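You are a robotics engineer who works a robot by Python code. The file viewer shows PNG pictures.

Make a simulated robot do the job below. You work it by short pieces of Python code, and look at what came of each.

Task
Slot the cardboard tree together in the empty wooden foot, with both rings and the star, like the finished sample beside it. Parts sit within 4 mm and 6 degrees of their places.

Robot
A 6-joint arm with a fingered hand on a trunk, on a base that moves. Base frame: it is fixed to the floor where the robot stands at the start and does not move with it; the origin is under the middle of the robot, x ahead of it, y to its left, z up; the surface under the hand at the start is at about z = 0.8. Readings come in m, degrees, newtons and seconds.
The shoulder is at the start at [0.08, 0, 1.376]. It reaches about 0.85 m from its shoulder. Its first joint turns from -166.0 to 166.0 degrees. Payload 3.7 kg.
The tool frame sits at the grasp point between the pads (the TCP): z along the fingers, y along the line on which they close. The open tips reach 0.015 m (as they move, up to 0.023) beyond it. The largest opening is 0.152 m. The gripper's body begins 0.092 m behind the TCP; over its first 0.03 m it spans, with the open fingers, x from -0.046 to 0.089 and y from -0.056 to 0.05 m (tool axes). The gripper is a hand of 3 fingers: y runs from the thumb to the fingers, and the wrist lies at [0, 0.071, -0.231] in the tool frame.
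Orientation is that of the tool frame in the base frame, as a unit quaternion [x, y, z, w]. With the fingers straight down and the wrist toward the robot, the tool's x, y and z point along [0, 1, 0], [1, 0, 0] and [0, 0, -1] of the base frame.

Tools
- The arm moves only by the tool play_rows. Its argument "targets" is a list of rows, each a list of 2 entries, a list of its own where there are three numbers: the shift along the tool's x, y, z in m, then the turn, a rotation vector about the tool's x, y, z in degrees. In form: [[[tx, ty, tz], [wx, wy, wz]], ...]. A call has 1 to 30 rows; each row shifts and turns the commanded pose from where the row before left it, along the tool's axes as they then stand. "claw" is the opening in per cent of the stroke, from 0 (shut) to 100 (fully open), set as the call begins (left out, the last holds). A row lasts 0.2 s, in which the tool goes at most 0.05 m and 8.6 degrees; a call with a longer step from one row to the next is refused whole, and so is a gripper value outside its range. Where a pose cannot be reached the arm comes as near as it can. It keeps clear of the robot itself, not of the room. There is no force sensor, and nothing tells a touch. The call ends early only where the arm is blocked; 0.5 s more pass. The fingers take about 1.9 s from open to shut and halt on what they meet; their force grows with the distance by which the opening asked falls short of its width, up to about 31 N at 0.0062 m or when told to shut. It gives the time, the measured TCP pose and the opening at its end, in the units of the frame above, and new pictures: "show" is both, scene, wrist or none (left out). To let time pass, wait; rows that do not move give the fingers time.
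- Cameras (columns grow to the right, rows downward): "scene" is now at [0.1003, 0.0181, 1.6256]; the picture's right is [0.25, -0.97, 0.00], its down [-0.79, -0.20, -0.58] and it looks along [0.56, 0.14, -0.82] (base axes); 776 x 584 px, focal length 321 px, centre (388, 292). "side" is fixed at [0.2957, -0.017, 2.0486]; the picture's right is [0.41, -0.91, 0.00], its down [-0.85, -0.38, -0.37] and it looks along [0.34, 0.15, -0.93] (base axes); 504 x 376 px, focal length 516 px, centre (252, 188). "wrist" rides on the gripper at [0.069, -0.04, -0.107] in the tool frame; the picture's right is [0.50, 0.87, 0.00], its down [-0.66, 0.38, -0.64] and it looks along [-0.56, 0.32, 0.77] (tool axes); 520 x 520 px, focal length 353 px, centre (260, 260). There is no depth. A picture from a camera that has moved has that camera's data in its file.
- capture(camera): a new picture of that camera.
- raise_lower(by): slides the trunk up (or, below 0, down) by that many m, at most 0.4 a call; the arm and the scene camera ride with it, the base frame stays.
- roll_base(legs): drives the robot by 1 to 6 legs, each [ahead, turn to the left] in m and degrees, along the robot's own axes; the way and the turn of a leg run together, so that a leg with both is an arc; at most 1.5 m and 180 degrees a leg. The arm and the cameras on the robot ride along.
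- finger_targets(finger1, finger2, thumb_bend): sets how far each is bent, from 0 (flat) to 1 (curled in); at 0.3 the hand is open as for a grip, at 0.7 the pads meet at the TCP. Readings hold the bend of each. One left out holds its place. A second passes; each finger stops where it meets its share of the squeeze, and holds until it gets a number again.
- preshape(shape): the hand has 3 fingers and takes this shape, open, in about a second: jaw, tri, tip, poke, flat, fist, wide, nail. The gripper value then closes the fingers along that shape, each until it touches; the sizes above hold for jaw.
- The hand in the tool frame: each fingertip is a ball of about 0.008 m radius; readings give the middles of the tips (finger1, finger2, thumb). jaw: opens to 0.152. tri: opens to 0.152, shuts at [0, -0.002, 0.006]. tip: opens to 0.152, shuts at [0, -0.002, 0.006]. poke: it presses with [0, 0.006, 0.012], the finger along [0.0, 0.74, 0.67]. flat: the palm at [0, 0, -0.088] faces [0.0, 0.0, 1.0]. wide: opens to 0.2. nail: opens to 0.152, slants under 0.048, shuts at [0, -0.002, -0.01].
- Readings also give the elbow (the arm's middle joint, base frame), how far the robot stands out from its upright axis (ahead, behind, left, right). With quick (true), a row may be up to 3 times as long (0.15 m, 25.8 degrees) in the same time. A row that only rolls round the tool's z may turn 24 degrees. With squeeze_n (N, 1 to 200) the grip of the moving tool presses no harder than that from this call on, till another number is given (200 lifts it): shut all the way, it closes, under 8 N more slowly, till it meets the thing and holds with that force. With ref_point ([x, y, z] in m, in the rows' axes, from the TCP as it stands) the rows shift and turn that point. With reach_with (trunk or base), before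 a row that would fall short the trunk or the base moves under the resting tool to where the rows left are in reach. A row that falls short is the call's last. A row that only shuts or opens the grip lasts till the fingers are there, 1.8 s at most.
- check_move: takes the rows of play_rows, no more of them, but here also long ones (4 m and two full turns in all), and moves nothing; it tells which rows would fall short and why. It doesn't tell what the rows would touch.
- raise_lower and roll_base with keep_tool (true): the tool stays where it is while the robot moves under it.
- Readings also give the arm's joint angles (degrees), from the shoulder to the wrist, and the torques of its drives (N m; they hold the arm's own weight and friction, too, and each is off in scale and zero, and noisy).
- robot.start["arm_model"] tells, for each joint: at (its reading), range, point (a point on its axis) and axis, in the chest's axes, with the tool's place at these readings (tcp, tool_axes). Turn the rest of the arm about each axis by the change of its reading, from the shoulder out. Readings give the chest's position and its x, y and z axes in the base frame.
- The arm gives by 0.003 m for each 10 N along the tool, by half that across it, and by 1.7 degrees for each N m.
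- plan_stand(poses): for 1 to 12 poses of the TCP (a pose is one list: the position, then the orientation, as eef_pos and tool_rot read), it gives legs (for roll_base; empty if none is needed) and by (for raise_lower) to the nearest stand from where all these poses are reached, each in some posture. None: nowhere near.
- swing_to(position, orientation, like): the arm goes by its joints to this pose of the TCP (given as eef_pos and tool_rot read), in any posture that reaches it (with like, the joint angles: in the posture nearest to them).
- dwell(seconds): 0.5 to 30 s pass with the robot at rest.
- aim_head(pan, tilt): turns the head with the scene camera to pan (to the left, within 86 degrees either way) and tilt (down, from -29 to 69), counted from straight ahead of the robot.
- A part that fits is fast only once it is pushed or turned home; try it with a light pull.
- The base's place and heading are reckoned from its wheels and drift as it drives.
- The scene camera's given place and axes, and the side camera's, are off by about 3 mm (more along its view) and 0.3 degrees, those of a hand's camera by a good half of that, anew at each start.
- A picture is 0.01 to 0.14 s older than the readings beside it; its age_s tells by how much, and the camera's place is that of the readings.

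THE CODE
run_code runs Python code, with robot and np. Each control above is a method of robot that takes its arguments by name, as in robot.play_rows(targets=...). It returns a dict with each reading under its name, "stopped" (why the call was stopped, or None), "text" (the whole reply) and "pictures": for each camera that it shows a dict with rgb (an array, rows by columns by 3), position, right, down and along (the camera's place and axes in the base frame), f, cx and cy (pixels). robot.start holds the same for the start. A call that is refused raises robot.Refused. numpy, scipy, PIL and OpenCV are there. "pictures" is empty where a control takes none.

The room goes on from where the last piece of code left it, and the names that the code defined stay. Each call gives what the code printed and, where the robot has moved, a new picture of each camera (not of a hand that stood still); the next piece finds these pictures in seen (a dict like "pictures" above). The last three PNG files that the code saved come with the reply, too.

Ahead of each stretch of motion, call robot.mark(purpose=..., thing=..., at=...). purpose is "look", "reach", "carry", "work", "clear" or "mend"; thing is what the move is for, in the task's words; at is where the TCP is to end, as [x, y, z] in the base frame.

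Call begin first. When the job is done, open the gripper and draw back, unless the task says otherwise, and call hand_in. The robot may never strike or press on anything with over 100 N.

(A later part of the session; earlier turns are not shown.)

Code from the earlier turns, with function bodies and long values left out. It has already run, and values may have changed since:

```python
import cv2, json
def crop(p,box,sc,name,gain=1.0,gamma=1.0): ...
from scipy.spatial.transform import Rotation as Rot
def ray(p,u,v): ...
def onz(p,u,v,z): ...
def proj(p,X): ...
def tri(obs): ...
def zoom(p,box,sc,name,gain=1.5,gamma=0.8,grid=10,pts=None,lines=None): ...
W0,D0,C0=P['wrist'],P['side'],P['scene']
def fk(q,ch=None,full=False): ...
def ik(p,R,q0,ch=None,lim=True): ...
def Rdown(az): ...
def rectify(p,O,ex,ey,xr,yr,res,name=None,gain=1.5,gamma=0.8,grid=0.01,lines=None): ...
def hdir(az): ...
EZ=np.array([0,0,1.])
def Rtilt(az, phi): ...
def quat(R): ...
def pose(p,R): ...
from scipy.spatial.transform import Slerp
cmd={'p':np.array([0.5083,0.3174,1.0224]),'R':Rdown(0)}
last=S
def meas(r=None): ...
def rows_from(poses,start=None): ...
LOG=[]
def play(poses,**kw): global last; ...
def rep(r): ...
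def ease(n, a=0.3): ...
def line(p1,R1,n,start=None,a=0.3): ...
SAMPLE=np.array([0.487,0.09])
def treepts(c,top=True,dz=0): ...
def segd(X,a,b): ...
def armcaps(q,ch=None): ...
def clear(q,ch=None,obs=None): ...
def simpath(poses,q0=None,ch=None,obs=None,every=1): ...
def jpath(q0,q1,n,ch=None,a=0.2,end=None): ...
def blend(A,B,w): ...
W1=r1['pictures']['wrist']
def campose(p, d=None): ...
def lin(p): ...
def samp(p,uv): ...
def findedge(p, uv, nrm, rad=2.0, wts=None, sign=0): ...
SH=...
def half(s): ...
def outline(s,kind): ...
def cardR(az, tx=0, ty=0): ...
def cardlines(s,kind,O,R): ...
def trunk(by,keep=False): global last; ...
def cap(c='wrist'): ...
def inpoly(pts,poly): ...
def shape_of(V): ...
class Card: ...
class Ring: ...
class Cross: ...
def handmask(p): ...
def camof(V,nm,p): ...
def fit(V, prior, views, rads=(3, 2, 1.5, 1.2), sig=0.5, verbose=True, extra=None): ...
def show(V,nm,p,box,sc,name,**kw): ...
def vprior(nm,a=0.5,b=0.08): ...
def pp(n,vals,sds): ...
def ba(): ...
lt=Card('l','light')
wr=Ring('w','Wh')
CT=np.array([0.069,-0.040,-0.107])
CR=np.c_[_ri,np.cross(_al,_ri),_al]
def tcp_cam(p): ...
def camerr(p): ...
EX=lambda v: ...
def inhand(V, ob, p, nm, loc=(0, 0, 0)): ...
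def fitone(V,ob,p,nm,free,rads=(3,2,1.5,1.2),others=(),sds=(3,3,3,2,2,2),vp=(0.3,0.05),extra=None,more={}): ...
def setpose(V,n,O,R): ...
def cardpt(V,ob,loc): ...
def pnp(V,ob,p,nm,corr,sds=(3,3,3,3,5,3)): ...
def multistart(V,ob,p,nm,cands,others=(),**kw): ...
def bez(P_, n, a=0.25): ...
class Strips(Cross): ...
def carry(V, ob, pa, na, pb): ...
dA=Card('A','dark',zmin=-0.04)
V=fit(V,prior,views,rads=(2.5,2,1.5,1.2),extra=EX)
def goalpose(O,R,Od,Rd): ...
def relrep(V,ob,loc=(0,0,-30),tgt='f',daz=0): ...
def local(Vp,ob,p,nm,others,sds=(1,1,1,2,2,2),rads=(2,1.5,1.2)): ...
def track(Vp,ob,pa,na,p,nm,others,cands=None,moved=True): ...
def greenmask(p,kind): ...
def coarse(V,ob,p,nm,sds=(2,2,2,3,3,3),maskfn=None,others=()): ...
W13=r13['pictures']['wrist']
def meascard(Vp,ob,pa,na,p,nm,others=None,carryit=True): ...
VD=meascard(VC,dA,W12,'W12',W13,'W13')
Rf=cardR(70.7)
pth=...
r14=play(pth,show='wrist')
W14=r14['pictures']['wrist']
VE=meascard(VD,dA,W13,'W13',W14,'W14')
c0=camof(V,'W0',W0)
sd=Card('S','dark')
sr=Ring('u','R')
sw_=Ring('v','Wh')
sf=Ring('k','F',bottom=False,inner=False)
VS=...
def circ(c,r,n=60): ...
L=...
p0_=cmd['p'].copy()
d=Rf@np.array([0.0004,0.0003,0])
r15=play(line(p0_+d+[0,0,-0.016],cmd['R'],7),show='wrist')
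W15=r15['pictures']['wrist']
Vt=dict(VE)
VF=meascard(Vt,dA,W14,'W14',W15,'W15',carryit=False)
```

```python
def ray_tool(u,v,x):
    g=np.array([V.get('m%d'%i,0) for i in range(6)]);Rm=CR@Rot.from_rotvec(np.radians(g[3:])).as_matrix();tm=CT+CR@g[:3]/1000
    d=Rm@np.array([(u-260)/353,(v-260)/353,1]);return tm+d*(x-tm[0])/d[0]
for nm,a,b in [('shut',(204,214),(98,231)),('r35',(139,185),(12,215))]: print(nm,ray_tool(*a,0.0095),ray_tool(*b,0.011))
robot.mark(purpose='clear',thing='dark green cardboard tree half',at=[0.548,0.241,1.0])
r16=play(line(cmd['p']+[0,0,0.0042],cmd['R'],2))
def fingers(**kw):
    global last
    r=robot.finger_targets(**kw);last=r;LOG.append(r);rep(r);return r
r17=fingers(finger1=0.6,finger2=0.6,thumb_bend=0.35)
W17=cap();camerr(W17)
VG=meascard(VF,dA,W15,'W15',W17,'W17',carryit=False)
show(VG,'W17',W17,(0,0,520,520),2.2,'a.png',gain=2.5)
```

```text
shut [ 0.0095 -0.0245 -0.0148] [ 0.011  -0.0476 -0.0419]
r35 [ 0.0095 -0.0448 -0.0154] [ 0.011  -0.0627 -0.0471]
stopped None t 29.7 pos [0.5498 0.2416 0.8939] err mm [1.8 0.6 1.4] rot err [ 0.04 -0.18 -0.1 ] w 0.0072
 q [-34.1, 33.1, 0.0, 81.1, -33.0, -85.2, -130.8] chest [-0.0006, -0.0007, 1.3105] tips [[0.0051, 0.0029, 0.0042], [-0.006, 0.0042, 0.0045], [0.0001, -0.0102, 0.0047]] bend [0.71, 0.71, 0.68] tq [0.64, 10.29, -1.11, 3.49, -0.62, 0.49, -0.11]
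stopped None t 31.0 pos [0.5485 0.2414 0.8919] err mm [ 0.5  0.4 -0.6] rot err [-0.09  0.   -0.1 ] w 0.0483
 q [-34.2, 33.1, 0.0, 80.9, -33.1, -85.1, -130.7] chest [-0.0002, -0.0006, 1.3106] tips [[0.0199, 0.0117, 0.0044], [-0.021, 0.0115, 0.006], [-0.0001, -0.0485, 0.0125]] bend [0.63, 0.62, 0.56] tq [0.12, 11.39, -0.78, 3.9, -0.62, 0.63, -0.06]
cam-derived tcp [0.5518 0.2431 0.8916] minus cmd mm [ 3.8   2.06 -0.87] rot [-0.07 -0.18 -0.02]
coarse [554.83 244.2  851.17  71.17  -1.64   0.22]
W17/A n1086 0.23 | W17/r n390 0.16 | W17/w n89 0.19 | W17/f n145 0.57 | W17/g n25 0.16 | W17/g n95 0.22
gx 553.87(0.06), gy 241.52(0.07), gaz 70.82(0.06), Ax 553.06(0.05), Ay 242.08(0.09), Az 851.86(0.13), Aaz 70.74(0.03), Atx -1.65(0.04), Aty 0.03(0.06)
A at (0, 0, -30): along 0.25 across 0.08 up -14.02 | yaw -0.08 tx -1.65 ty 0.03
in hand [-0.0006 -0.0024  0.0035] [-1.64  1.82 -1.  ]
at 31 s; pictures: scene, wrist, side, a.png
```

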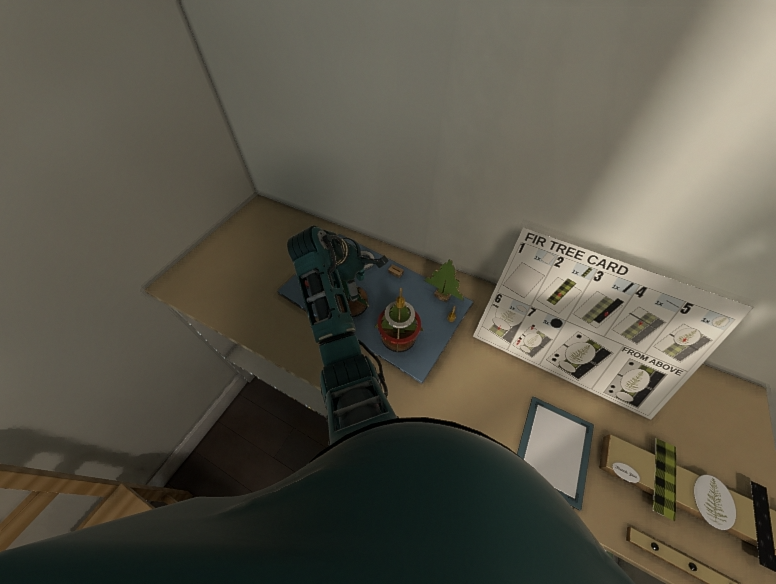

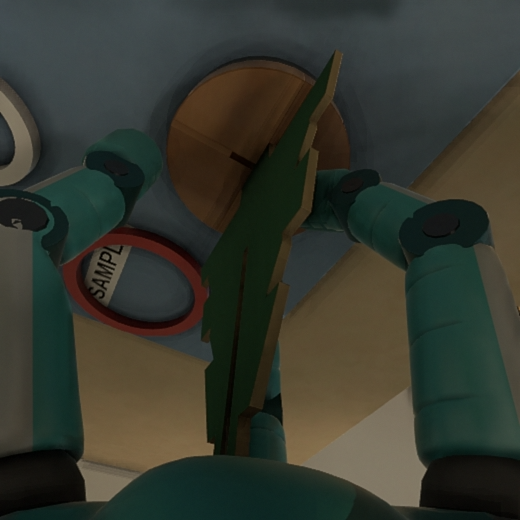

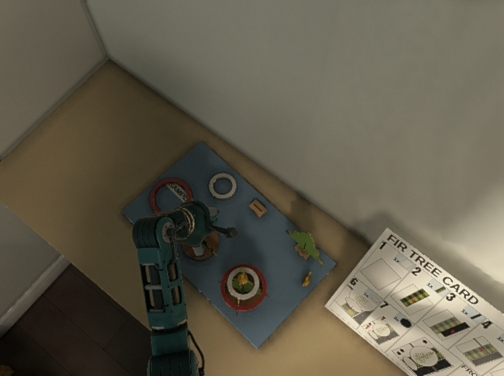

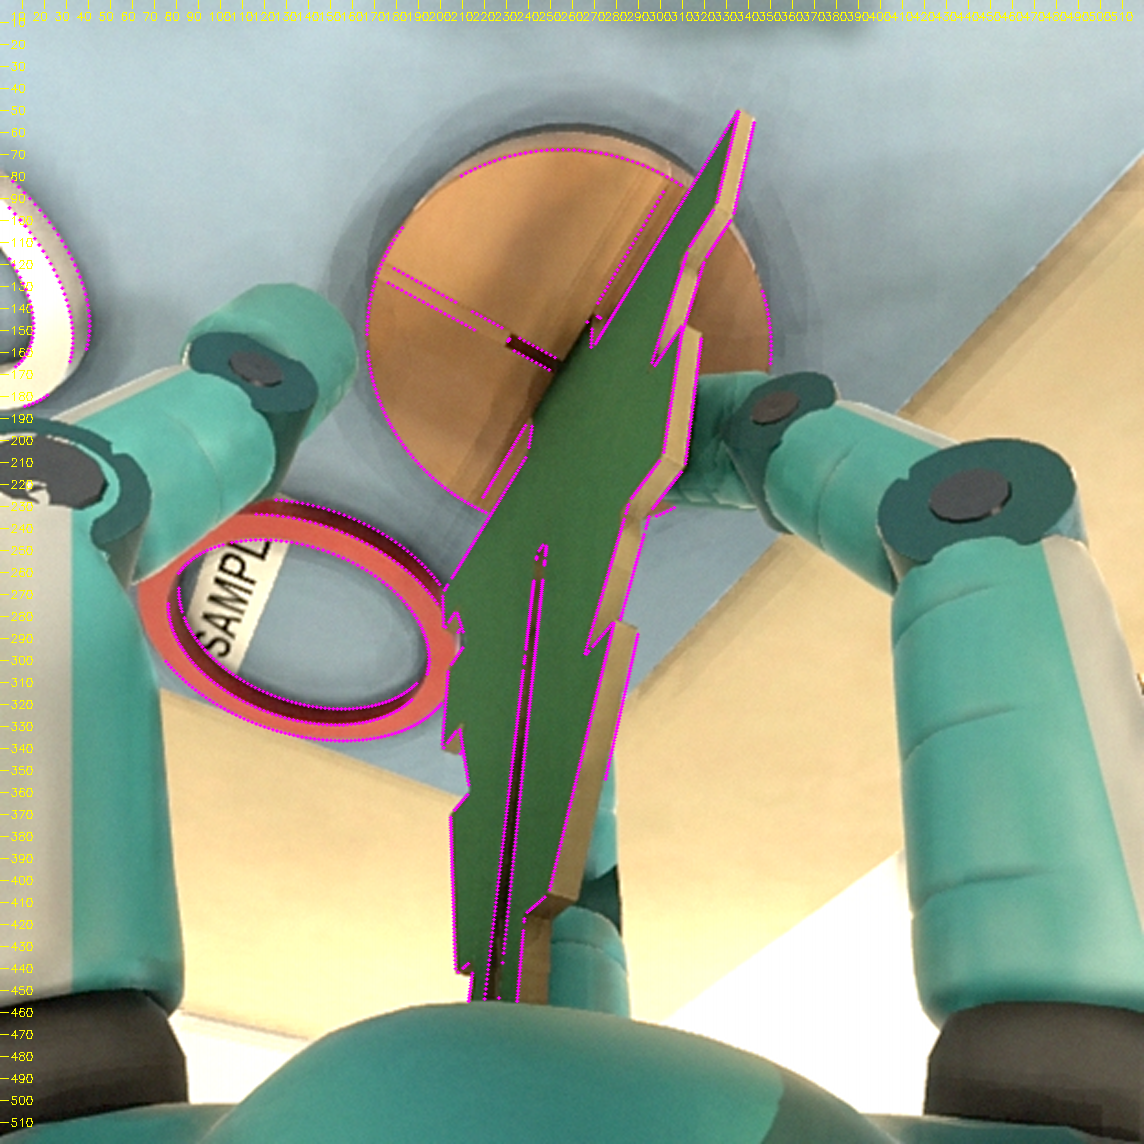

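```python
r=robot.capture(camera='wrist');print(r['text']);print(r17['text'])
```

```text
taken
t: 31.0
eef_pos: [0.5485, 0.2414, 0.8919]
tool_rot: [-0.571, 0.82, -0.014, 0.028]
grip_width: 0.0483
shape: fingers
bend: [0.63, 0.62, 0.56]
fingertips: [[0.0199, 0.0117, 0.0044], [-0.021, 0.0115, 0.006], [-0.0001, -0.0485, 0.0125]]
joint angles: [-34.2, 33.1, 0.0, 80.9, -33.1, -85.1, -130.7]
joint torques: [0.12, 11.39, -0.78, 3.9, -0.62, 0.63, -0.06]
elbow: [0.2584, 0.1179, 1.0428]
trunk travel left (down, up): [-0.671, 0.169]
robot x, y, heading: [-0.0018, -0.0012, 0.2]
stands out: [0.621, 0.268, 0.32, 0.304]
chest position: [-0.0002, -0.0006, 1.3106]
chest axes: [[1.0, 0.0, 0.0], [0.0, 1.0, -0.0001], [0.0, 0.0001, 1.0]]
head pan, tilt: [14.2, 54.6]
at 31 s; pictures: none, as the robot has not moved
```

```python
p0_=cmd['p'].copy();R0_=cmd['R'].copy();RL=Rdown(250.7);end=np.array([0.6340,-0.0105,1.0])
a=p0_+hdir(160.7)*0.002
up=[(a+[0,0,z],R0_) for z in (0.008,0.028,0.056,0.085)]
B,s=bez([a+[0,0,0.085],a+[0,0,0.19],[0.63,0.17,1.06],[0.655,0.03,1.07],end+[0,0,0.04],end],16,a=0.2)
# start at speed
sl=Slerp([0,1],Rot.from_matrix([R0_,RL]));u=np.clip((np.arange(1,17)-1.5)/13.5,0,1)
from math import comb
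def bez2(P_,s):
    P_=np.array(P_,float);t=np.linspace(0,1,400)[:,None];m=len(P_)-1
    C=sum(comb(m,i)*(1-t)**(m-i)*t**i*P_[i] for i in range(m+1));L=np.r_[0,np.cumsum(np.linalg.norm(np.diff(C,axis=0),axis=1))];L/=L[-1]
    return np.array([np.interp(s,L,C[:,i]) for i in range(3)]).T
def prof(n,a=0.0,b=0.3):
    t=(np.arange(n)+0.5)/n;v=np.ones(n)
    if a: v=np.minimum(v,t/a+0.15)
    if b: v=np.minimum(v,(1-t)/b+0.15)
    s=np.cumsum(v);return s/s[-1]
B=bez2([a+[0,0,0.085],a+[0,0,0.19],[0.63,0.17,1.06],[0.655,0.03,1.07],end+[0,0,0.04],end],prof(16))
pth=up+[(b,sl(x).as_matrix()) for b,x in zip(B,u)]
OBS=np.r_[treepts(SAMPLE)]
simpath(pth,every=2)
print(robot.check_move(targets=rows_from(pth))['text'][:200]);print([round(np.linalg.norm(r[0]),3) for r in rows_from(pth)])
robot.mark(purpose='reach',thing='light green cardboard tree half',at=[0.634,-0.0105,0.884])
r18=play(pth,show='wrist');W18=r18['pictures']['wrist'];camerr(W18)
zoom(W18,(0,0,520,520),2.2,'a.png',gain=2,grid=20)
```

```text
0 [0.546 0.242 0.9  ] [ -34.   33.   82.  -33.  -87. -132.] err 0.0 clear obs 0.059 wall 0.215
2 [0.546 0.242 0.948] [ -34.   37.   88.  -33.  -94. -136.] err 0.0 clear obs 0.081 wall 0.215
4 [0.548 0.24  1.002] [ -34.   41.   91.  -33. -101. -141.] err 0.0 clear obs 0.119 wall 0.213
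6 [0.567 0.218 1.04 ] [ -29.   45.   94.  -25. -101. -153.] err 0.0 clear obs 0.114 wall 0.183
8 [0.591 0.18  1.056] [ -22.   47.   94.  -12.  -99. -168.] err 0.0 clear obs 0.100 wall 0.135
9 [0.602 0.159 1.059] [ -18.   47.   94.   -5.  -99. -172.] err 9.8 clear obs 0.093 wall 0.114
10 [0.612 0.136 1.06 ] [ -14.   48.   93.    1.  -98. -172.] err 36.1 clear obs 0.091 wall 0.100
11 [0.62  0.114 1.059] [ -10.   48.   93.    6.  -98. -172.] err 62.6 clear obs 0.092 wall 0.090
12 [0.627 0.09  1.058] [  -6.   48.   94.   12.  -99. -172.] err 89.3 clear obs 0.096 wall 0.083
13 [0.633 0.067 1.054] [  -3.   47.   95.   17. -100. -172.] err 116.0 clear obs 0.104 wall 0.080
14 [0.636 0.044 1.049] [   1.   47.   96.   23. -101. -172.] err 142.6 clear obs 0.112 wall 0.080
15 [0.638 0.021 1.041] [   4.   46.   98.   28. -103. -172.] err 169.1 clear obs 0.121 wall 0.083
16 [0.637 0.003 1.03 ] [   7.   46.  100.   33. -105. -172.] err 194.6 clear obs 0.129 wall 0.090
17 [ 0.635 -0.007  1.017] [   8.   45.  101.   38. -108. -172.] err 218.0 clear obs 0.134 wall 0.100
18 [ 0.634 -0.01   1.006] [   9.   44.  103.   42. -110. -172.] err 239.0 clear obs 0.138 wall 0.110
19 [ 0.634 -0.01   1.   ] [   9.   44.  103.   41. -109. -172.] err 241.2 clear obs 0.135 wall 0.109
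would fall short: row 10, 11, 12, 13, 14, 15, 16, 17, 18, 19 (row 10: joint 6 at its end (1 is at the shoulder); short by 0.007 m and 2.0 degrees; another posture of the arm reaches the last pose; wit
[np.float64(0.008), np.float64(0.02), np.float64(0.028), np.float64(0.029), np.float64(0.024), np.float64(0.024), np.float64(0.024), np.float64(0.024), np.float64(0.024), np.float64(0.024), np.float64(0.024), np.float64(0.024), np.float64(0.024), np.float64(0.024), np.float64(0.024), np.float64(0.024), np.float64(0.021), np.float64(0.016), np.float64(0.011), np.float64(0.006)]
stopped None t 33.5 pos [0.6019 0.1645 1.0576] err mm [-32.1 175.   57.6] rot err [  2.71  -1.32 -62.57] w 0.0805
 q [-18.6, 47.1, 0.0, 93.9, -6.2, -98.7, -172.4] chest [-0.0001, -0.0008, 1.3106] tips [[0.0229, 0.0133, 0.0069], [-0.0244, 0.0141, 0.0059], [-0.0011, -0.0795, 0.0069]] bend [0.6, 0.6, 0.36] tq [0.59, 12.24, -1.28, 3.64, -0.16, 1.04, 0.0]
cam-derived tcp [0.6022 0.1673 1.0588] minus cmd mm [-31.84 177.8   58.82] rot [  2.82  -1.4  -62.63]
at 34 s; pictures: scene, wrist, side, a.png
```

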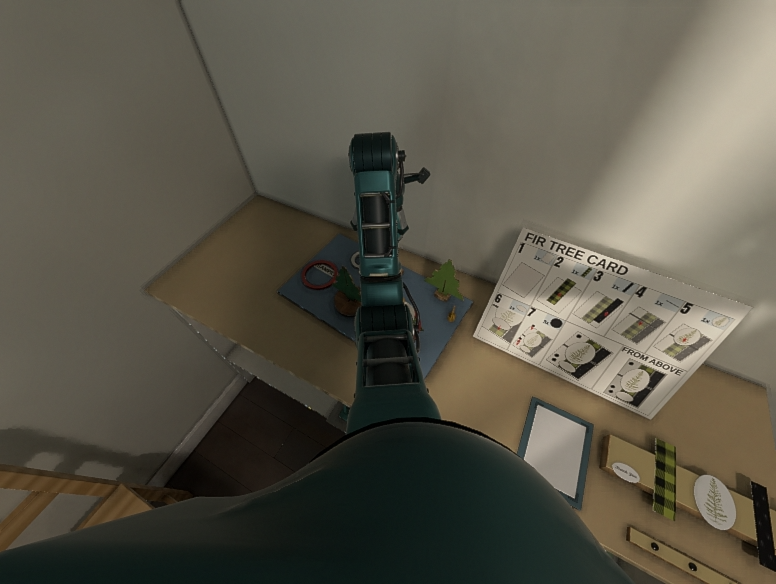

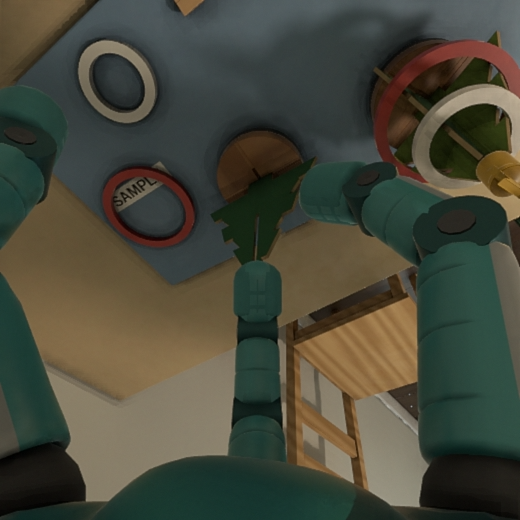

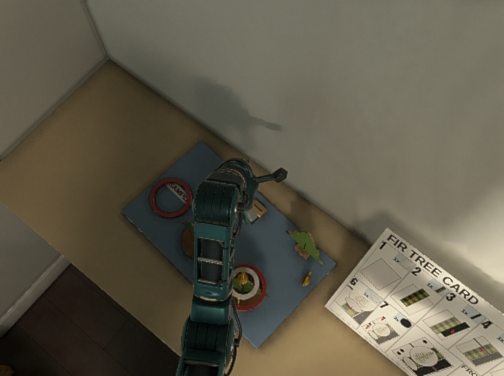

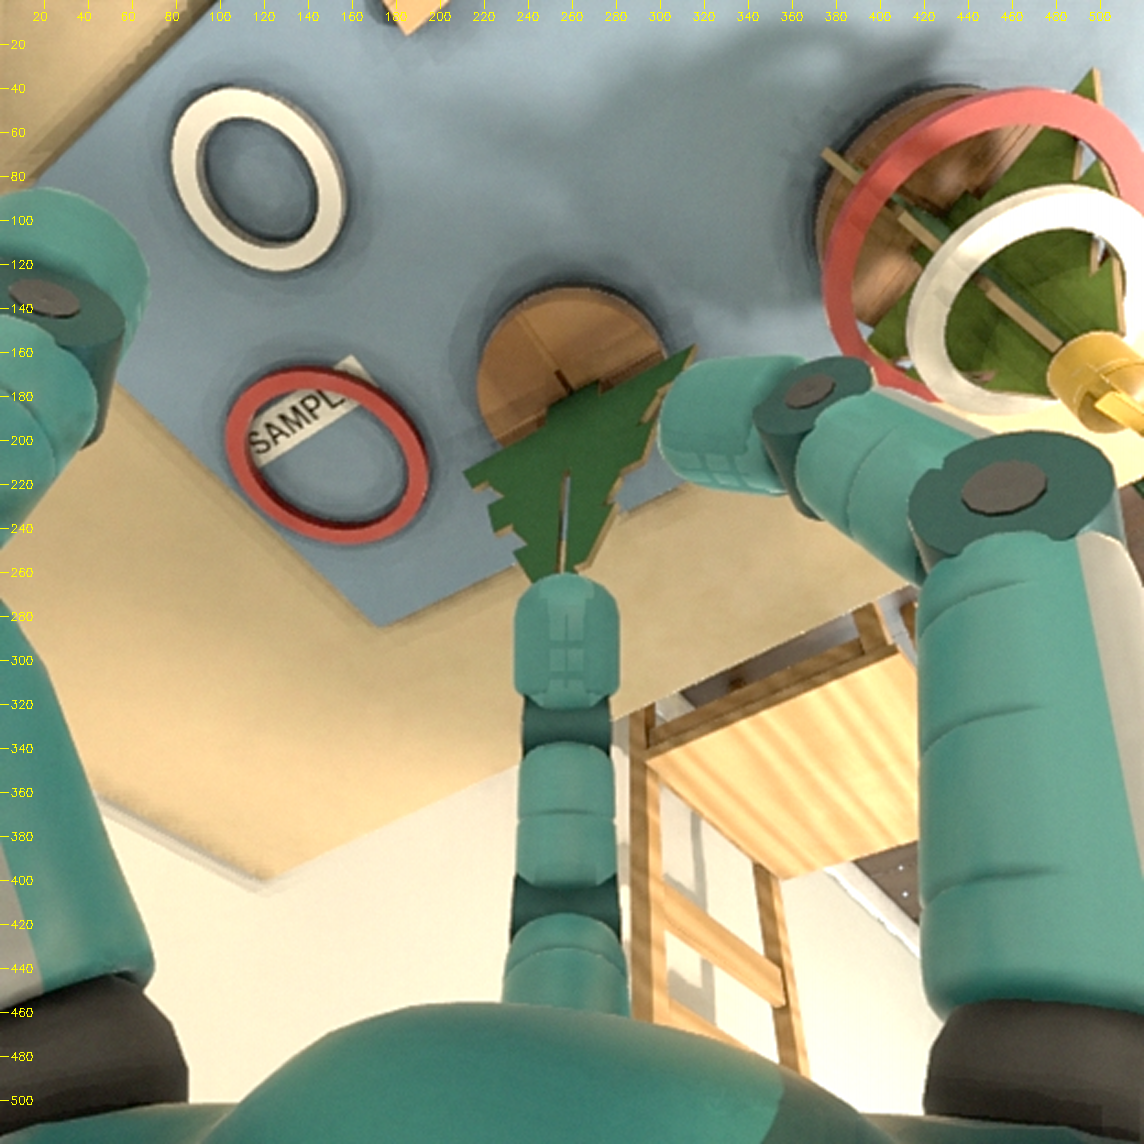

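```python
print(r18['text'])
import re
def tipsat(rows):
    t=robot.check_move(targets=rows)['text'];m=re.search(r'\(base frame\): (\[\[.*\]\])',t);return np.array(json.loads(m.group(1))) if m else t
z=tipsat([[[0,0,0],[0,0,0]]]);print(z)
for e in np.eye(3): print(tipsat([[(e*1.0).tolist(),[0,0,0]]]))
print(pth[9], meas(r18))
for dz in (0,-0.03,-0.06,-0.09):
    ch=np.array(last['chest position'])+[0,0,dz];print('dz',dz)
    simpath([(np.array([0.645,0.0166,z]),Rdown(70.7)) for z in (1.02,0.99,0.92,0.884)],q0=[-10,60,0,30,-40,-90,-70],ch=ch)
```

```text
t: 33.5
eef_pos: [0.6019, 0.1645, 1.0576]
tool_rot: [0.755, -0.655, 0.007, -0.024]
grip_width: 0.0805
shape: fingers
bend: [0.6, 0.6, 0.36]
fingertips: [[0.0229, 0.0133, 0.0069], [-0.0244, 0.0141, 0.0059], [-0.0011, -0.0795, 0.0069]]
joint angles: [-18.6, 47.1, 0.0, 93.9, -6.2, -98.7, -172.4]
joint torques: [0.59, 12.24, -1.28, 3.64, -0.16, 1.04, 0.0]
elbow: [0.3391, 0.0853, 1.1056]
out of reach, approached as far as the arm can: row 10 (row 10: joint 6 at its end (1 is at the shoulder); short by 0.007 m and 2.0 degrees)
joints allow a turn about the tool's z of: [70.0, 0.0]
trunk travel left (down, up): [-0.671, 0.169]
robot x, y, heading: [-0.0018, -0.0012, 0.2]
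stands out: [0.691, 0.268, 0.304, 0.304]
chest position: [-0.0001, -0.0008, 1.3106]
chest axes: [[1.0, 0.0, -0.0001], [0.0, 1.0, 0.0001], [0.0001, -0.0001, 1.0]]
head pan, tilt: [14.2, 54.6]
[[0.59  0.141 1.05 ]
 [0.583 0.187 1.051]
 [0.678 0.177 1.055]]
[[ 0.729 -0.849  1.033]
 [ 0.722 -0.803  1.034]
 [ 0.818 -0.814  1.037]]
[[-0.4    0.003  1.007]
 [-0.406  0.049  1.008]
 [-0.311  0.038  1.012]]
[[0.63  0.164 0.051]
 [0.623 0.211 0.052]
 [0.719 0.2   0.056]]
(array([0.6022, 0.1587, 1.0587]), array([[ 0.1758, -0.9836,  0.0404],
       [-0.9844, -0.1752,  0.0188],
       [-0.0114, -0.0431, -0.999 ]])) (array([0.6019, 0.1645, 1.0576]), array([[ 0.1416, -0.989 ,  0.042 ],
       [-0.9897, -0.1405,  0.0271],
       [-0.0209, -0.0454, -0.9987]]))
dz 0
0 [0.645 0.017 1.02 ] [  -8.   83.    2.  -36. -104.  -66.] err 4.2 clear obs 0.151 wall 0.050
1 [0.645 0.017 0.99 ] [  -8.   69.   30.  -39. -114.  -74.] err 0.0 clear obs 0.126 wall 0.056
2 [0.645 0.017 0.92 ] [  -8.   69.   13.  -35. -100.  -63.] err 5.5 clear obs 0.083 wall 0.064
3 [0.645 0.017 0.884] [ -8.  66.  13. -35. -96. -61.] err 12.2 clear obs 0.074 wall 0.070
dz -0.03
0 [0.645 0.017 1.02 ] [  -8.   86.    2.  -37. -107.  -68.] err 5.7 clear obs 0.152 wall 0.048
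1 [0.645 0.017 0.99 ] [  -8.   73.   26.  -39. -115.  -75.] err 3.8 clear obs 0.124 wall 0.050
2 [0.645 0.017 0.92 ] [  -8.   72.   13.  -36. -103.  -65.] err 0.9 clear obs 0.085 wall 0.057
3 [0.645 0.017 0.884] [ -8.  68.  13. -35. -99. -63.] err 6.5 clear obs 0.075 wall 0.065
dz -0.06
0 [0.645 0.017 1.02 ] [  -8.   89.    2.  -37. -109.  -69.] err 6.2 clear obs 0.153 wall 0.047
1 [0.645 0.017 0.99 ] [  -8.   78.   20.  -39. -115.  -74.] err 7.0 clear obs 0.127 wall 0.046
2 [0.645 0.017 0.92 ] [  -8.   69.   27.  -38. -112.  -72.] err 0.0 clear obs 0.066 wall 0.056
3 [0.645 0.017 0.884] [  -8.   71.   13.  -36. -103.  -65.] err 1.8 clear obs 0.065 wall 0.058
dz -0.09
0 [0.645 0.017 1.02 ] [  -8.   92.    2.  -38. -112.  -71.] err 5.7 clear obs 0.152 wall 0.048
1 [0.645 0.017 0.99 ] [  -8.   89.    2.  -37. -109.  -69.] err 6.2 clear obs 0.129 wall 0.047
2 [0.645 0.017 0.92 ] [  -8.   71.   29.  -39. -115.  -75.] err 2.2 clear obs 0.055 wall 0.053
3 [0.645 0.017 0.884] [  -8.   69.   25.  -38. -111.  -71.] err 0.0 clear obs 0.036 wall 0.056
at 34 s; pictures: scene, wrist, side
```

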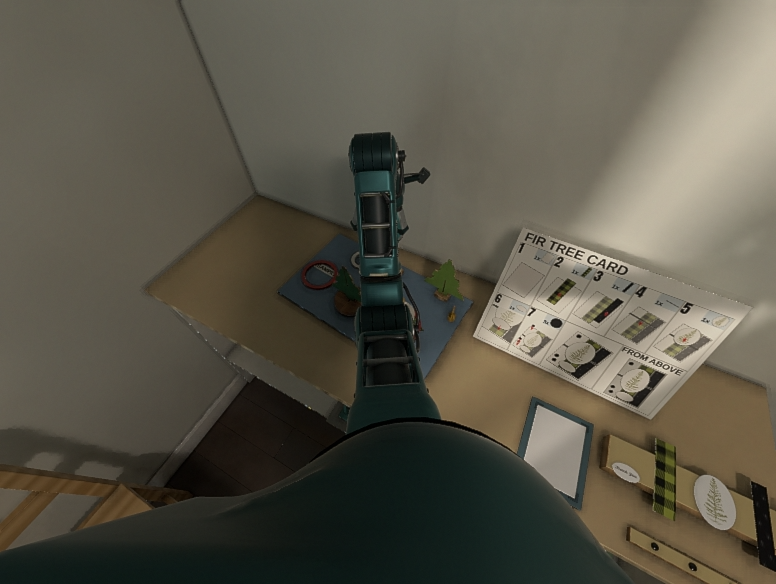

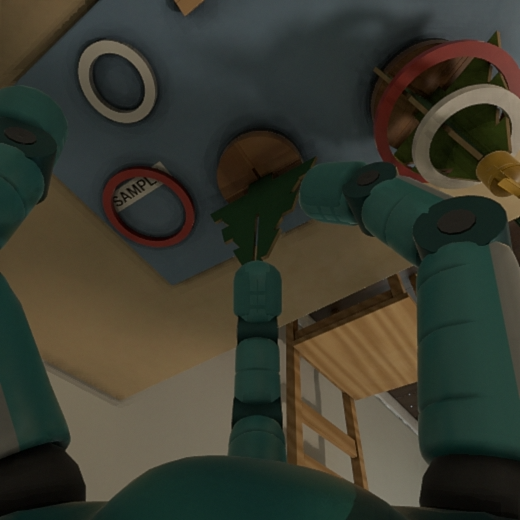

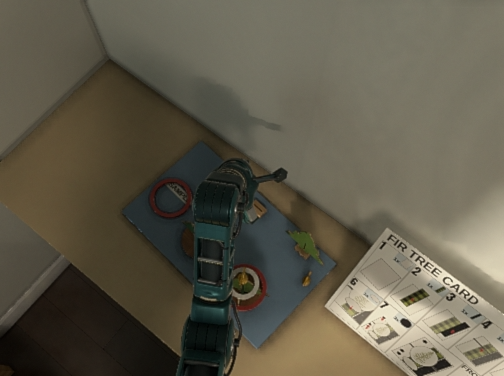

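```python
Rc=np.array([[0.1397,-0.9893,0.0403],[-0.990,-0.1383,0.0233],[-0.0173,-0.0430,-0.999]]);U,_,Vt_=np.linalg.svd(Rc);Rc=U@Vt_
tp=np.array(r18['fingertips']);pc=(z-tp@Rc.T).mean(0);print(pc,z-tp@Rc.T)
cmd['p'],cmd['R']=pc,Rc
def Rlean(az,phi): return Rdown(az)@Rot.from_rotvec([-np.radians(phi),0,0]).as_matrix()
def tcp_for(O,az,phi,lat=0.018):
    hp=0.0355+(lat+0.0465)*np.tan(np.radians(phi));R=Rlean(az,phi)
    return np.array(O)+hdir(az)*lat+EZ*hp-R@np.array([0,0.004,0.005]),R
OL=np.array([0.6402,0.0034,0.842]);OF=np.array([0.5539,0.2416,0.8518])
for phi in (12,18):
  for dz in (0.04,0,-0.04):
    ch=np.array(last['chest position'])+[0,0,dz];print('phi',phi,'dz',dz)
    simpath([tcp_for(OL+[0,0,h],70.7,phi) for h in (0.11,0.05,0)],q0=[-10,60,0,30,-40,-90,-70],ch=ch)
    simpath([tcp_for(OF+[0,0,h],160.7,phi) for h in (0.165,0.08,0)],q0=[-30,40,0,80,-30,-90,-130],ch=ch)
```

```text
[0.5997 0.1649 1.0578] [[0.5997 0.1654 1.0579]
 [0.6001 0.1647 1.0571]
 [0.5992 0.1647 1.0584]]
phi 12 dz 0.04
0 [0.645 0.016 1.005] [  -4.   59.   47.  -28. -115.  -77.] err 0.0 clear obs 0.137 wall 0.061
1 [0.645 0.016 0.945] [  -4.   59.   35.  -26. -104.  -71.] err 0.0 clear obs 0.103 wall 0.061
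2 [0.645 0.016 0.895] [ -4.  63.  13. -26. -88. -64.] err 3.1 clear obs 0.091 wall 0.064
0 [0.542 0.246 1.07 ] [ -30.   51.   79.  -22. -110. -142.] err 0.0 clear obs 0.158 wall 0.183
1 [0.542 0.246 0.985] [ -30.   44.   74.  -21.  -99. -138.] err 0.0 clear obs 0.112 wall 0.183
2 [0.542 0.246 0.905] [ -30.   40.   64.  -21.  -86. -133.] err 0.0 clear obs 0.076 wall 0.183
phi 12 dz 0
0 [0.645 0.016 1.005] [  -4.   67.   38.  -29. -115.  -78.] err 12.1 clear obs 0.137 wall 0.045
1 [0.645 0.016 0.945] [  -4.   59.   44.  -28. -112.  -75.] err 0.0 clear obs 0.091 wall 0.061
2 [0.645 0.016 0.895] [  -4.   59.   32.  -26. -102.  -70.] err 0.0 clear obs 0.077 wall 0.061
0 [0.542 0.246 1.07 ] [ -30.   56.   80.  -23. -115. -144.] err 0.0 clear obs 0.142 wall 0.183
1 [0.542 0.246 0.985] [ -30.   47.   78.  -22. -105. -140.] err 0.0 clear obs 0.106 wall 0.183
2 [0.542 0.246 0.905] [ -30.   42.   70.  -21.  -93. -135.] err 0.0 clear obs 0.076 wall 0.183
phi 12 dz -0.04
0 [0.645 0.016 1.005] [  -4.   75.   27.  -29. -115.  -78.] err 19.2 clear obs 0.144 wall 0.033
1 [0.645 0.016 0.945] [  -4.   63.   43.  -29. -115.  -78.] err 6.4 clear obs 0.080 wall 0.053
2 [0.645 0.016 0.895] [  -4.   58.   42.  -27. -110.  -74.] err 0.0 clear obs 0.052 wall 0.061
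0 [0.542 0.246 1.07 ] [ -30.   61.   76.  -24. -115. -146.] err 14.8 clear obs 0.130 wall 0.175
1 [0.542 0.246 0.985] [ -30.   51.   79.  -22. -110. -142.] err 0.0 clear obs 0.094 wall 0.183
2 [0.542 0.246 0.905] [ -30.   44.   74.  -21.  -99. -138.] err 0.0 clear obs 0.068 wall 0.183
phi 18 dz 0.04
0 [0.644 0.015 1.012] [  -1.   58.   50.  -23. -115.  -78.] err 4.2 clear obs 0.141 wall 0.058
1 [0.644 0.015 0.952] [  -1.   55.   45.  -21. -107.  -74.] err 0.0 clear obs 0.109 wall 0.063
2 [0.644 0.015 0.902] [ -1.  56.  31. -21. -95. -70.] err 0.0 clear obs 0.099 wall 0.063
0 [0.542 0.246 1.077] [ -28.   55.   73.  -17. -112. -142.] err 0.0 clear obs 0.162 wall 0.169
1 [0.542 0.246 0.992] [ -28.   48.   69.  -16. -101. -138.] err 0.0 clear obs 0.116 wall 0.169
2 [0.542 0.246 0.912] [ -28.   44.   58.  -16.  -87. -134.] err 0.0 clear obs 0.082 wall 0.169
phi 18 dz 0
0 [0.644 0.015 1.012] [  -1.   66.   40.  -23. -115.  -79.] err 17.4 clear obs 0.144 wall 0.040
1 [0.644 0.015 0.952] [  -1.   56.   51.  -22. -114.  -77.] err 0.0 clear obs 0.094 wall 0.063
2 [0.644 0.015 0.902] [  -1.   55.   43.  -21. -105.  -74.] err 0.0 clear obs 0.077 wall 0.063
0 [0.542 0.246 1.077] [ -28.   60.   72.  -18. -115. -143.] err 5.3 clear obs 0.148 wall 0.165
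1 [0.542 0.246 0.992] [ -28.   51.   72.  -17. -106. -140.] err 0.0 clear obs 0.108 wall 0.169
2 [0.542 0.246 0.912] [ -28.   46.   64.  -16.  -94. -136.] err 0.0 clear obs 0.076 wall 0.169
phi 18 dz -0.04
0 [0.644 0.015 1.012] [  -1.   75.   29.  -23. -115.  -79.] err 24.8 clear obs 0.151 wall 0.027
1 [0.644 0.015 0.952] [  -1.   62.   46.  -23. -115.  -79.] err 11.5 clear obs 0.088 wall 0.049
2 [0.644 0.015 0.902] [  -1.   56.   50.  -22. -112.  -77.] err 0.0 clear obs 0.057 wall 0.063
0 [0.542 0.246 1.077] [ -28.   66.   65.  -18. -115. -144.] err 19.2 clear obs 0.143 wall 0.154
1 [0.542 0.246 0.992] [ -28.   54.   73.  -17. -111. -142.] err 0.0 clear obs 0.094 wall 0.169
2 [0.542 0.246 0.912] [ -28.   48.   69.  -16. -101. -138.] err 0.0 clear obs 0.061 wall 0.169
at 34 s; pictures: none, as the robot has not moved
```

```python
def fingcaps(p,R,rs):
    C=[]
    for a,r in zip((30,150,270),rs):
        u=np.array([np.cos(np.radians(a)),np.sin(np.radians(a)),0]);ez=np.array([0,0,1.])
        f=lambda A:np.interp(r,[0.008,0.035,0.084],A)
        pts=[u*r+ez*0.006,u*f([0.022,0.045,0.084])+ez*f([-0.015,-0.0154,-0.017]),u*f([0.046,0.063,0.078])+ez*f([-0.041,-0.047,-0.056]),u*0.036+ez*-0.09]
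        pts=[p+R@x for x in pts];C+=[(pts[0],pts[1],0.010),(pts[1],pts[2],0.011),(pts[2],pts[3],0.013)]
    C+=[(p+R@[0.069,-0.04,-0.115],p+R@[0.03,-0.02,-0.125],0.018),(p+R@[0,0,-0.138],p+R@[0,0,-0.139],0.05)]
    return C
def cardcloud(O,az):
    o=outline(shape_of(V),'light');g=np.array([(x,z) for x in np.arange(-0.062,0.0621,0.002) for z in np.arange(-0.03,0.1241,0.002)]);g=np.r_[g[inpoly(g,o)],o]
    return np.array(O)+g[:,:1]*hdir(az)+g[:,1:]*EZ
def fclear(poses,rs,clouds):
    return {k:np.round([min(segd(X,a,b)-r for a,b,r in fingcaps(p,R,rs))*1000 for p,R in poses]).astype(int).tolist() for k,X in clouds.items()}
BOARD=np.array([np.array([0.5476,-0.0997,0.805])*(1-s)+np.array([0.6912,-0.1404,1.0571])*s+hdir(256)*t for s in np.linspace(0,1,30) for t in (0,0.03,0.06,0.1)])
STAR=np.array([[0.575+x,-0.033,z] for x in (-0.02,0,0.02) for z in (0.83,0.85,0.865)])
def safeplay(poses,**kw):
    t=robot.check_move(targets=rows_from(poses))['text']
    if not t.startswith('every row'): print('NOT RUN:',t[:300]);return None
    return play(poses,**kw)
PHI=15
ch=np.array(last['chest position'])+[0,0,0.035]
hover=tcp_for(OL+[0,0,0.092],70.7,PHI)
qg,e=ik(*hover,[-4,59,0,47,-28,-110,-77],ch);print(qg,e)
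st_=(cmd['p']+[0,0,0.035],cmd['R']);q0,e=ik(*st_,last['joint angles'],ch);print(q0,e)
pj=jpath(q0,qg,18,ch=ch,end=hover,a=0.25);pc_=line(*hover,18,start=st_,a=0.25)
pth=blend(pc_,pj,0.7)
simpath(pth,ch=ch,every=2)
print(fclear(pth,(0.027,0.027,0.08),{'light':cardcloud(OL,70.7),'sample':treepts(SAMPLE),'board':BOARD}))
print(fclear([tcp_for(OL+[0,0,h],70.7,PHI) for h in (0.06,0.03,0)],(0.027,0.027,0.08),{'light':cardcloud(OL,70.7),'sample':treepts(SAMPLE),'board':BOARD,'star':STAR}))
print(fclear([tcp_for(OF+[0,0,h],160.7,PHI) for h in (0.08,0.04,0.014,0)],(0.008,0.008,0.062),{'dark':cardcloud(OF,70.7),'sample':treepts(SAMPLE)}))
print([round(np.linalg.norm(r[1]),1) for r in rows_from(pth,st_)])
```

```text
[  -2.4959   57.5773    0.       48.624   -25.4097 -113.8023  -77.0457] 3.704398777028679e-13
[ -18.9008   47.0458    0.       93.9329   -6.7385  -98.8744 -172.    ] 1.1803759818531898
0 [0.6   0.163 1.091] [ -19.   47.   93.   -7.  -99. -170.] err 0.0 clear obs 0.124 wall 0.118
2 [0.601 0.156 1.081] [ -17.   48.   90.  -10. -100. -163.] err 0.0 clear obs 0.121 wall 0.117
4 [0.605 0.143 1.068] [ -16.   49.   85.  -13. -102. -151.] err 0.0 clear obs 0.117 wall 0.112
6 [0.611 0.129 1.054] [ -13.   50.   80.  -17. -104. -138.] err 0.0 clear obs 0.115 wall 0.098
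8 [0.619 0.111 1.041] [ -11.   51.   74.  -20. -106. -126.] err 0.0 clear obs 0.113 wall 0.086
10 [0.628 0.091 1.028] [  -9.   53.   67.  -22. -108. -113.] err 0.0 clear obs 0.113 wall 0.076
12 [0.636 0.066 1.014] [  -7.   54.   61.  -24. -111. -100.] err 0.0 clear obs 0.116 wall 0.069
14 [0.642 0.039 1.   ] [  -4.   56.   54.  -25. -113.  -87.] err 0.0 clear obs 0.121 wall 0.064
16 [0.644 0.02  0.992] [  -3.   57.   50.  -25. -114.  -79.] err 0.0 clear obs 0.125 wall 0.062
17 [0.644 0.016 0.991] [  -2.   58.   49.  -25. -114.  -77.] err 0.0 clear obs 0.126 wall 0.062
{'light': [174, 170, 165, 157, 138, 119, 100, 82, 64, 47, 31, 18, 11, 14, 25, 33, 33, 30], 'sample': [117, 112, 107, 101, 95, 91, 88, 86, 85, 85, 85, 86, 88, 90, 92, 95, 98, 99], 'board': [264, 255, 242, 226, 211, 198, 187, 178, 169, 151, 134, 118, 103, 89, 76, 67, 62, 59]}
{'light': [19, 14, 4], 'sample': [91, 92, 81], 'board': [50, 45, 39], 'star': [65, 40, 24]}
{'dark': [10, 8, 8, 8], 'sample': [99, 93, 84, 81]}
[np.float64(2.3), np.float64(3.9), np.float64(5.7), np.float64(7.5), np.float64(8.1), np.float64(8.1), np.float64(8.1), np.float64(8.2), np.float64(8.2), np.float64(8.1), np.float64(8.1), np.float64(8.1), np.float64(8.1), np.float64(8.0), np.float64(7.4), np.float64(5.6), np.float64(3.8), np.float64(2.1)]
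at 34 s; pictures: none, as the robot has not moved
```

```python
robot.mark(purpose='reach',thing='light green cardboard tree half',at=tcp_for(OL,70.7,PHI)[0].tolist())
r19=trunk(0.035)
n=len(pth);bul=np.interp(np.arange(n),[0,6,11,13,15,17],[0,0.004,0.010,0.009,0.003,0])
pth2=[(p+[0,0,b],R) for (p,R),b in zip(pth,bul)]
r20=safeplay(pth2,squeeze_n=18,show='wrist')
if r20:
    W20=r20['pictures']['wrist'];camerr(W20)
    zoom(W20,(0,0,520,520),2.2,'a.png',gain=2,grid=20,lines=cardlines(shape_of(V),'light',OL,cardR(70.7)))
```

```text
stopped None t 34.6 pos [0.6024 0.1639 1.0924] err mm [ 2.7 -1.  -0.4] rot err [ 0.31 -0.18 -0.13] w 0.0805
 q [-18.5, 47.2, 0.0, 94.0, -6.3, -98.9, -172.3] chest [0.0011, 0.0006, 1.3438] tips [[0.0229, 0.0133, 0.0069], [-0.0244, 0.0141, 0.0059], [-0.0011, -0.0795, 0.0069]] bend [0.6, 0.6, 0.36] tq [-0.2, 12.87, -0.4, 3.93, -0.1, 0.8, -0.08]
stopped None t 38.6 pos [0.6476 0.0146 0.9906] err mm [ 3.2 -0.9  0. ] rot err [-0.09 -0.09 -0.23] w 0.0796
 q [-2.4, 58.2, 0.0, 47.6, -25.4, -113.4, -76.8] chest [0.0006, 0.0004, 1.3439] tips [[0.0229, 0.0133, 0.0069], [-0.0244, 0.0141, 0.0059], [0.0004, -0.0778, 0.0065]] bend [0.6, 0.6, 0.37] tq [-0.29, 14.37, -1.07, 3.51, -0.56, 0.09, -0.01]
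cam-derived tcp [0.6473 0.0169 0.9896] minus cmd mm [ 2.82  1.41 -0.98] rot [-0.05 -0.02 -0.12]
at 39 s; pictures: scene, wrist, side, a.png
```

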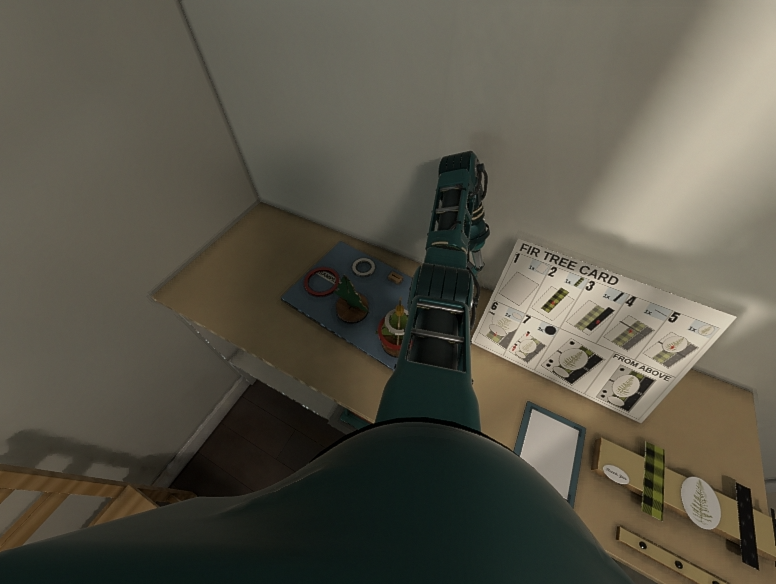

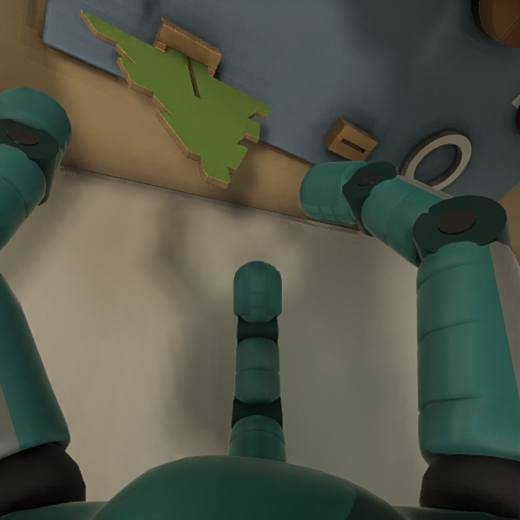

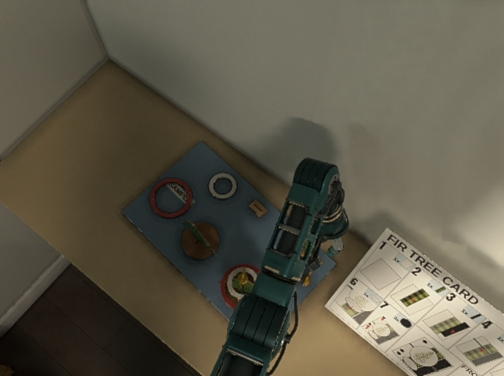

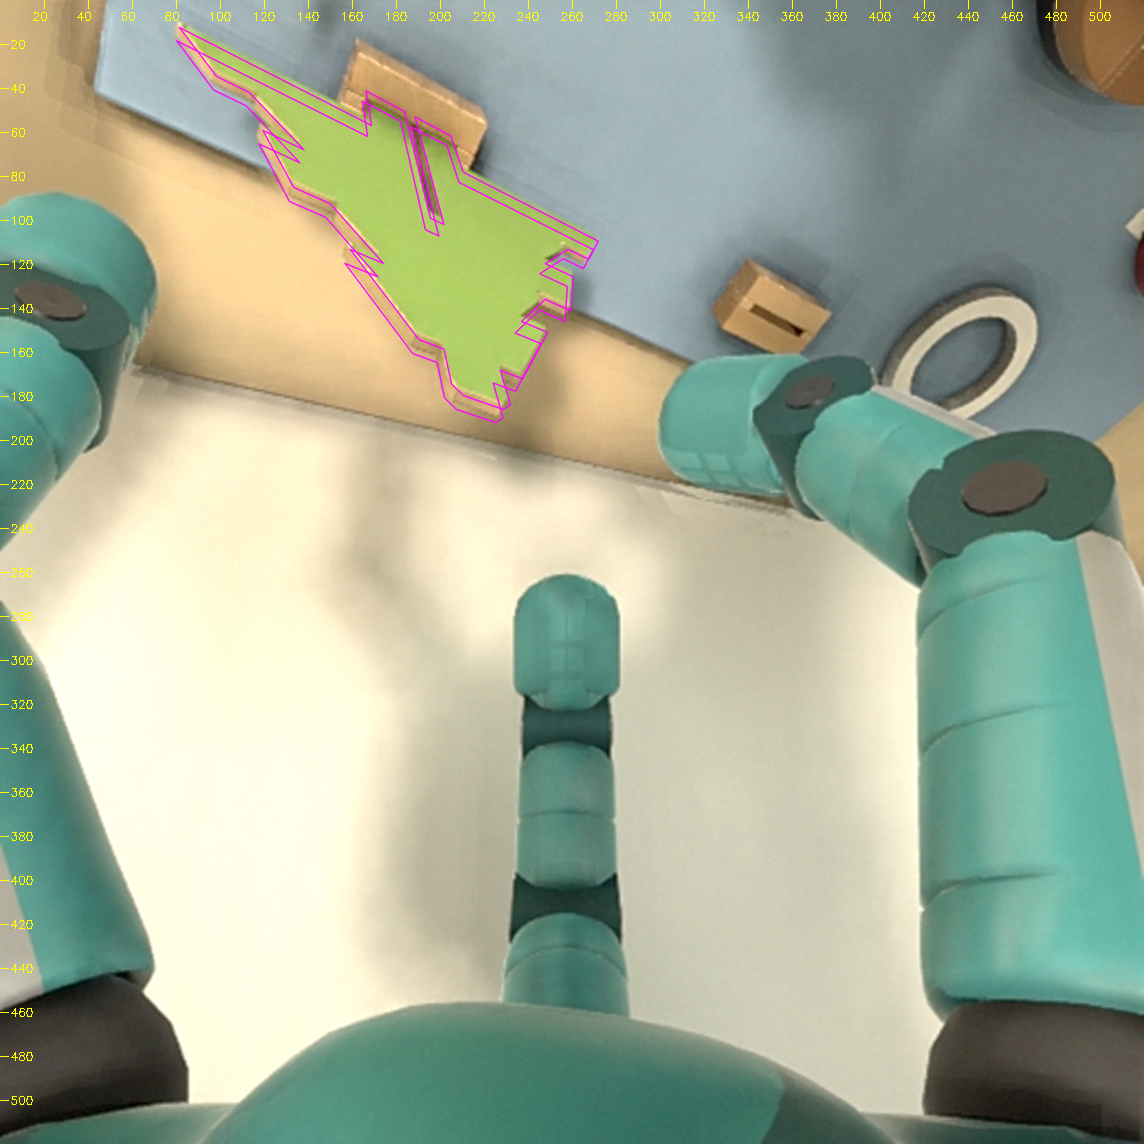

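```python
SH['hl']=47.
def outline(s,kind):
    h=half(s)
    if kind=='dark': R_=np.r_[[(0,-s['tabL'])],h[:-1],[(4.4,s['h6']),(3.6,s['h6']),(s['slot'],s['h6']-4),(s['slot'],s['hs']),(0,s['hs'])]]
    else: R_=np.r_[[(0,s['hl']),(s['slot'],s['hl']),(s['slot'],-s['tabL'])],h,[(0,s['h6'])]]
    L=R_[::-1]*[-1,1]
    return np.r_[R_[1:-1],L[1:-1]]/1000
V['s_hl']=47.
VL=coarse(V,lt,W20,'W20',sds=(2,2,1,1,1,1))
VL=fitone(VL,lt,W20,'W20',[lt],others=[wr],rads=(3,2,1.5,1.2),sds=(2,2,1,1,1,1),vp=(0.6,0.08),more={'s_hl':(47,2)})
print([round(VL['W20_%d'%i],2) for i in range(6)])
show(VL,'W20',W20,(70,0,290,200),5,'a.png',gain=2)
def goal_inhand(Vp,ob,p,nm,Od,Rd):
    # new commanded pose so that ob sits at (Od,Rd) in the tool frame
    a,b=inhand(Vp,ob,p,nm);dR=b@Rd.T;dp=a-dR@Od
    return cmd['p']+cmd['R']@dp,cmd['R']@dR
pT,RT=tcp_for(OL,70.7,PHI);OdL=RT.T@(OL-pT);RdL=RT.T@cardR(70.7)
pn,Rn=goal_inhand(VL,lt,W20,'W20',OdL,RdL);print(pn,pT,np.degrees(Rot.from_matrix(Rn@RT.T).as_rotvec()))
```

```text
coarse [640.37   5.35 841.21  70.67  -0.21  -0.4 ]
W20/l n605 0.35 | W20/w n158 0.16
s_hl 46.92(0.47), lx 640.62(0.34), ly 3.33(0.34), lz 841.28(0.45), laz 70.54(0.08), ltx 0.01(0.08), lty 0.04(0.08)
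[np.float64(-0.74), np.float64(0.57), np.float64(0.49), np.float64(-0.08), np.float64(-0.1), np.float64(0.02)]
[0.6409 0.015  0.8988] [0.6444 0.0155 0.8986] [0.0599 0.1136 0.068 ]
at 39 s; pictures: a.png
```

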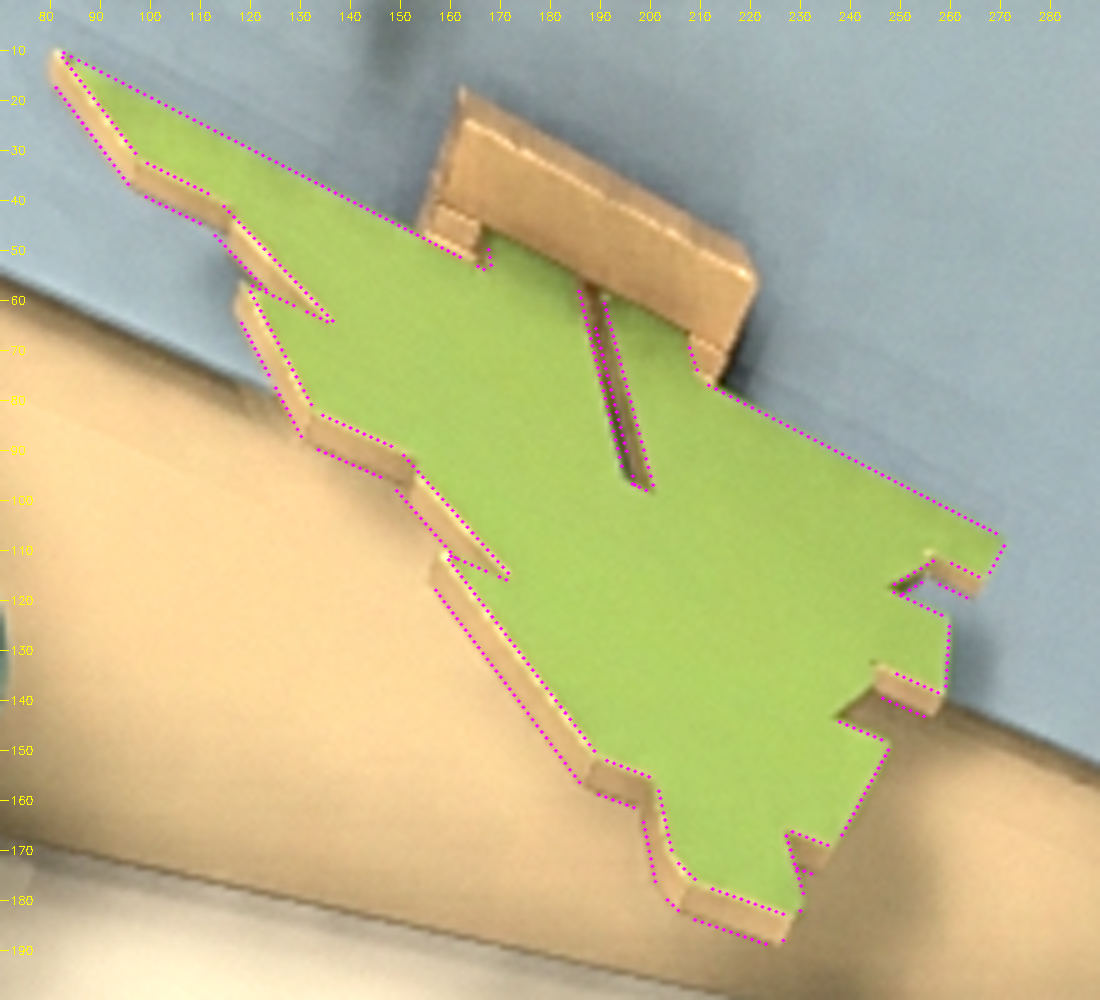

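```python
p0_=cmd['p'].copy();ss=ease(8)
sl=Slerp([0,1],Rot.from_matrix([cmd['R'],Rn]))
pth=[(np.r_[p0_[:2]+(pn[:2]-p0_[:2])*min(1,s*4),p0_[2]+(pn[2]-p0_[2])*s],sl(min(1,s*4)).as_matrix()) for s in ss]
r21=safeplay(pth,show='wrist')
if r21:
    W21=r21['pictures']['wrist'];camerr(W21)
    VM=coarse(VL,lt,W21,'W21',sds=(2,2,2,1,1,1))
    VM=fitone(VM,lt,W21,'W21',[lt],others=[wr],rads=(3,2,1.5,1.2),sds=(2,2,2,1,1,1),vp=(0.6,0.08))
    for loc in [(0.018,0,0.0528),(-0.0465,0,0.0355)]: print(inhand(VM,lt,W21,'W21',loc)[0])
    print(np.degrees(Rot.from_matrix(inhand(VM,lt,W21,'W21')[1]@RdL.T).as_rotvec()))
    show(VM,'W21',W21,(0,0,400,480),2.6,'a.png',gain=2)
```

```text
stopped None t 40.7 pos [0.641  0.0138 0.8991] err mm [ 0.1 -1.2  0.3] rot err [-0.15 -0.2  -0.3 ] w 0.0796
 q [-2.2, 56.6, 0.0, 31.0, -23.4, -96.8, -69.3] chest [0.0006, 0.0005, 1.3439] tips [[0.0229, 0.0133, 0.0069], [-0.0244, 0.0141, 0.0059], [0.0004, -0.0778, 0.0065]] bend [0.6, 0.6, 0.37] tq [-0.32, 14.06, -0.48, 3.35, -0.51, 0.01, 0.01]
cam-derived tcp [0.642  0.0141 0.8978] minus cmd mm [ 1.14 -0.92 -1.01] rot [-0.19 -0.05 -0.19]
coarse [640.05   3.39 841.73  70.63  -0.12  -0.38]
W21/l n1012 0.33 | W21/w n31 0.29
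lx 639.85(0.38), ly 2.88(0.48), lz 842.14(0.40), laz 70.70(0.07), ltx 0.01(0.08), lty -0.08(0.07)
[-0.0012  0.0051  0.0049]
[-0.0014 -0.0617  0.0051]
[-0.1535  0.0578 -0.1494]
at 41 s; pictures: scene, wrist, side, a.png
```

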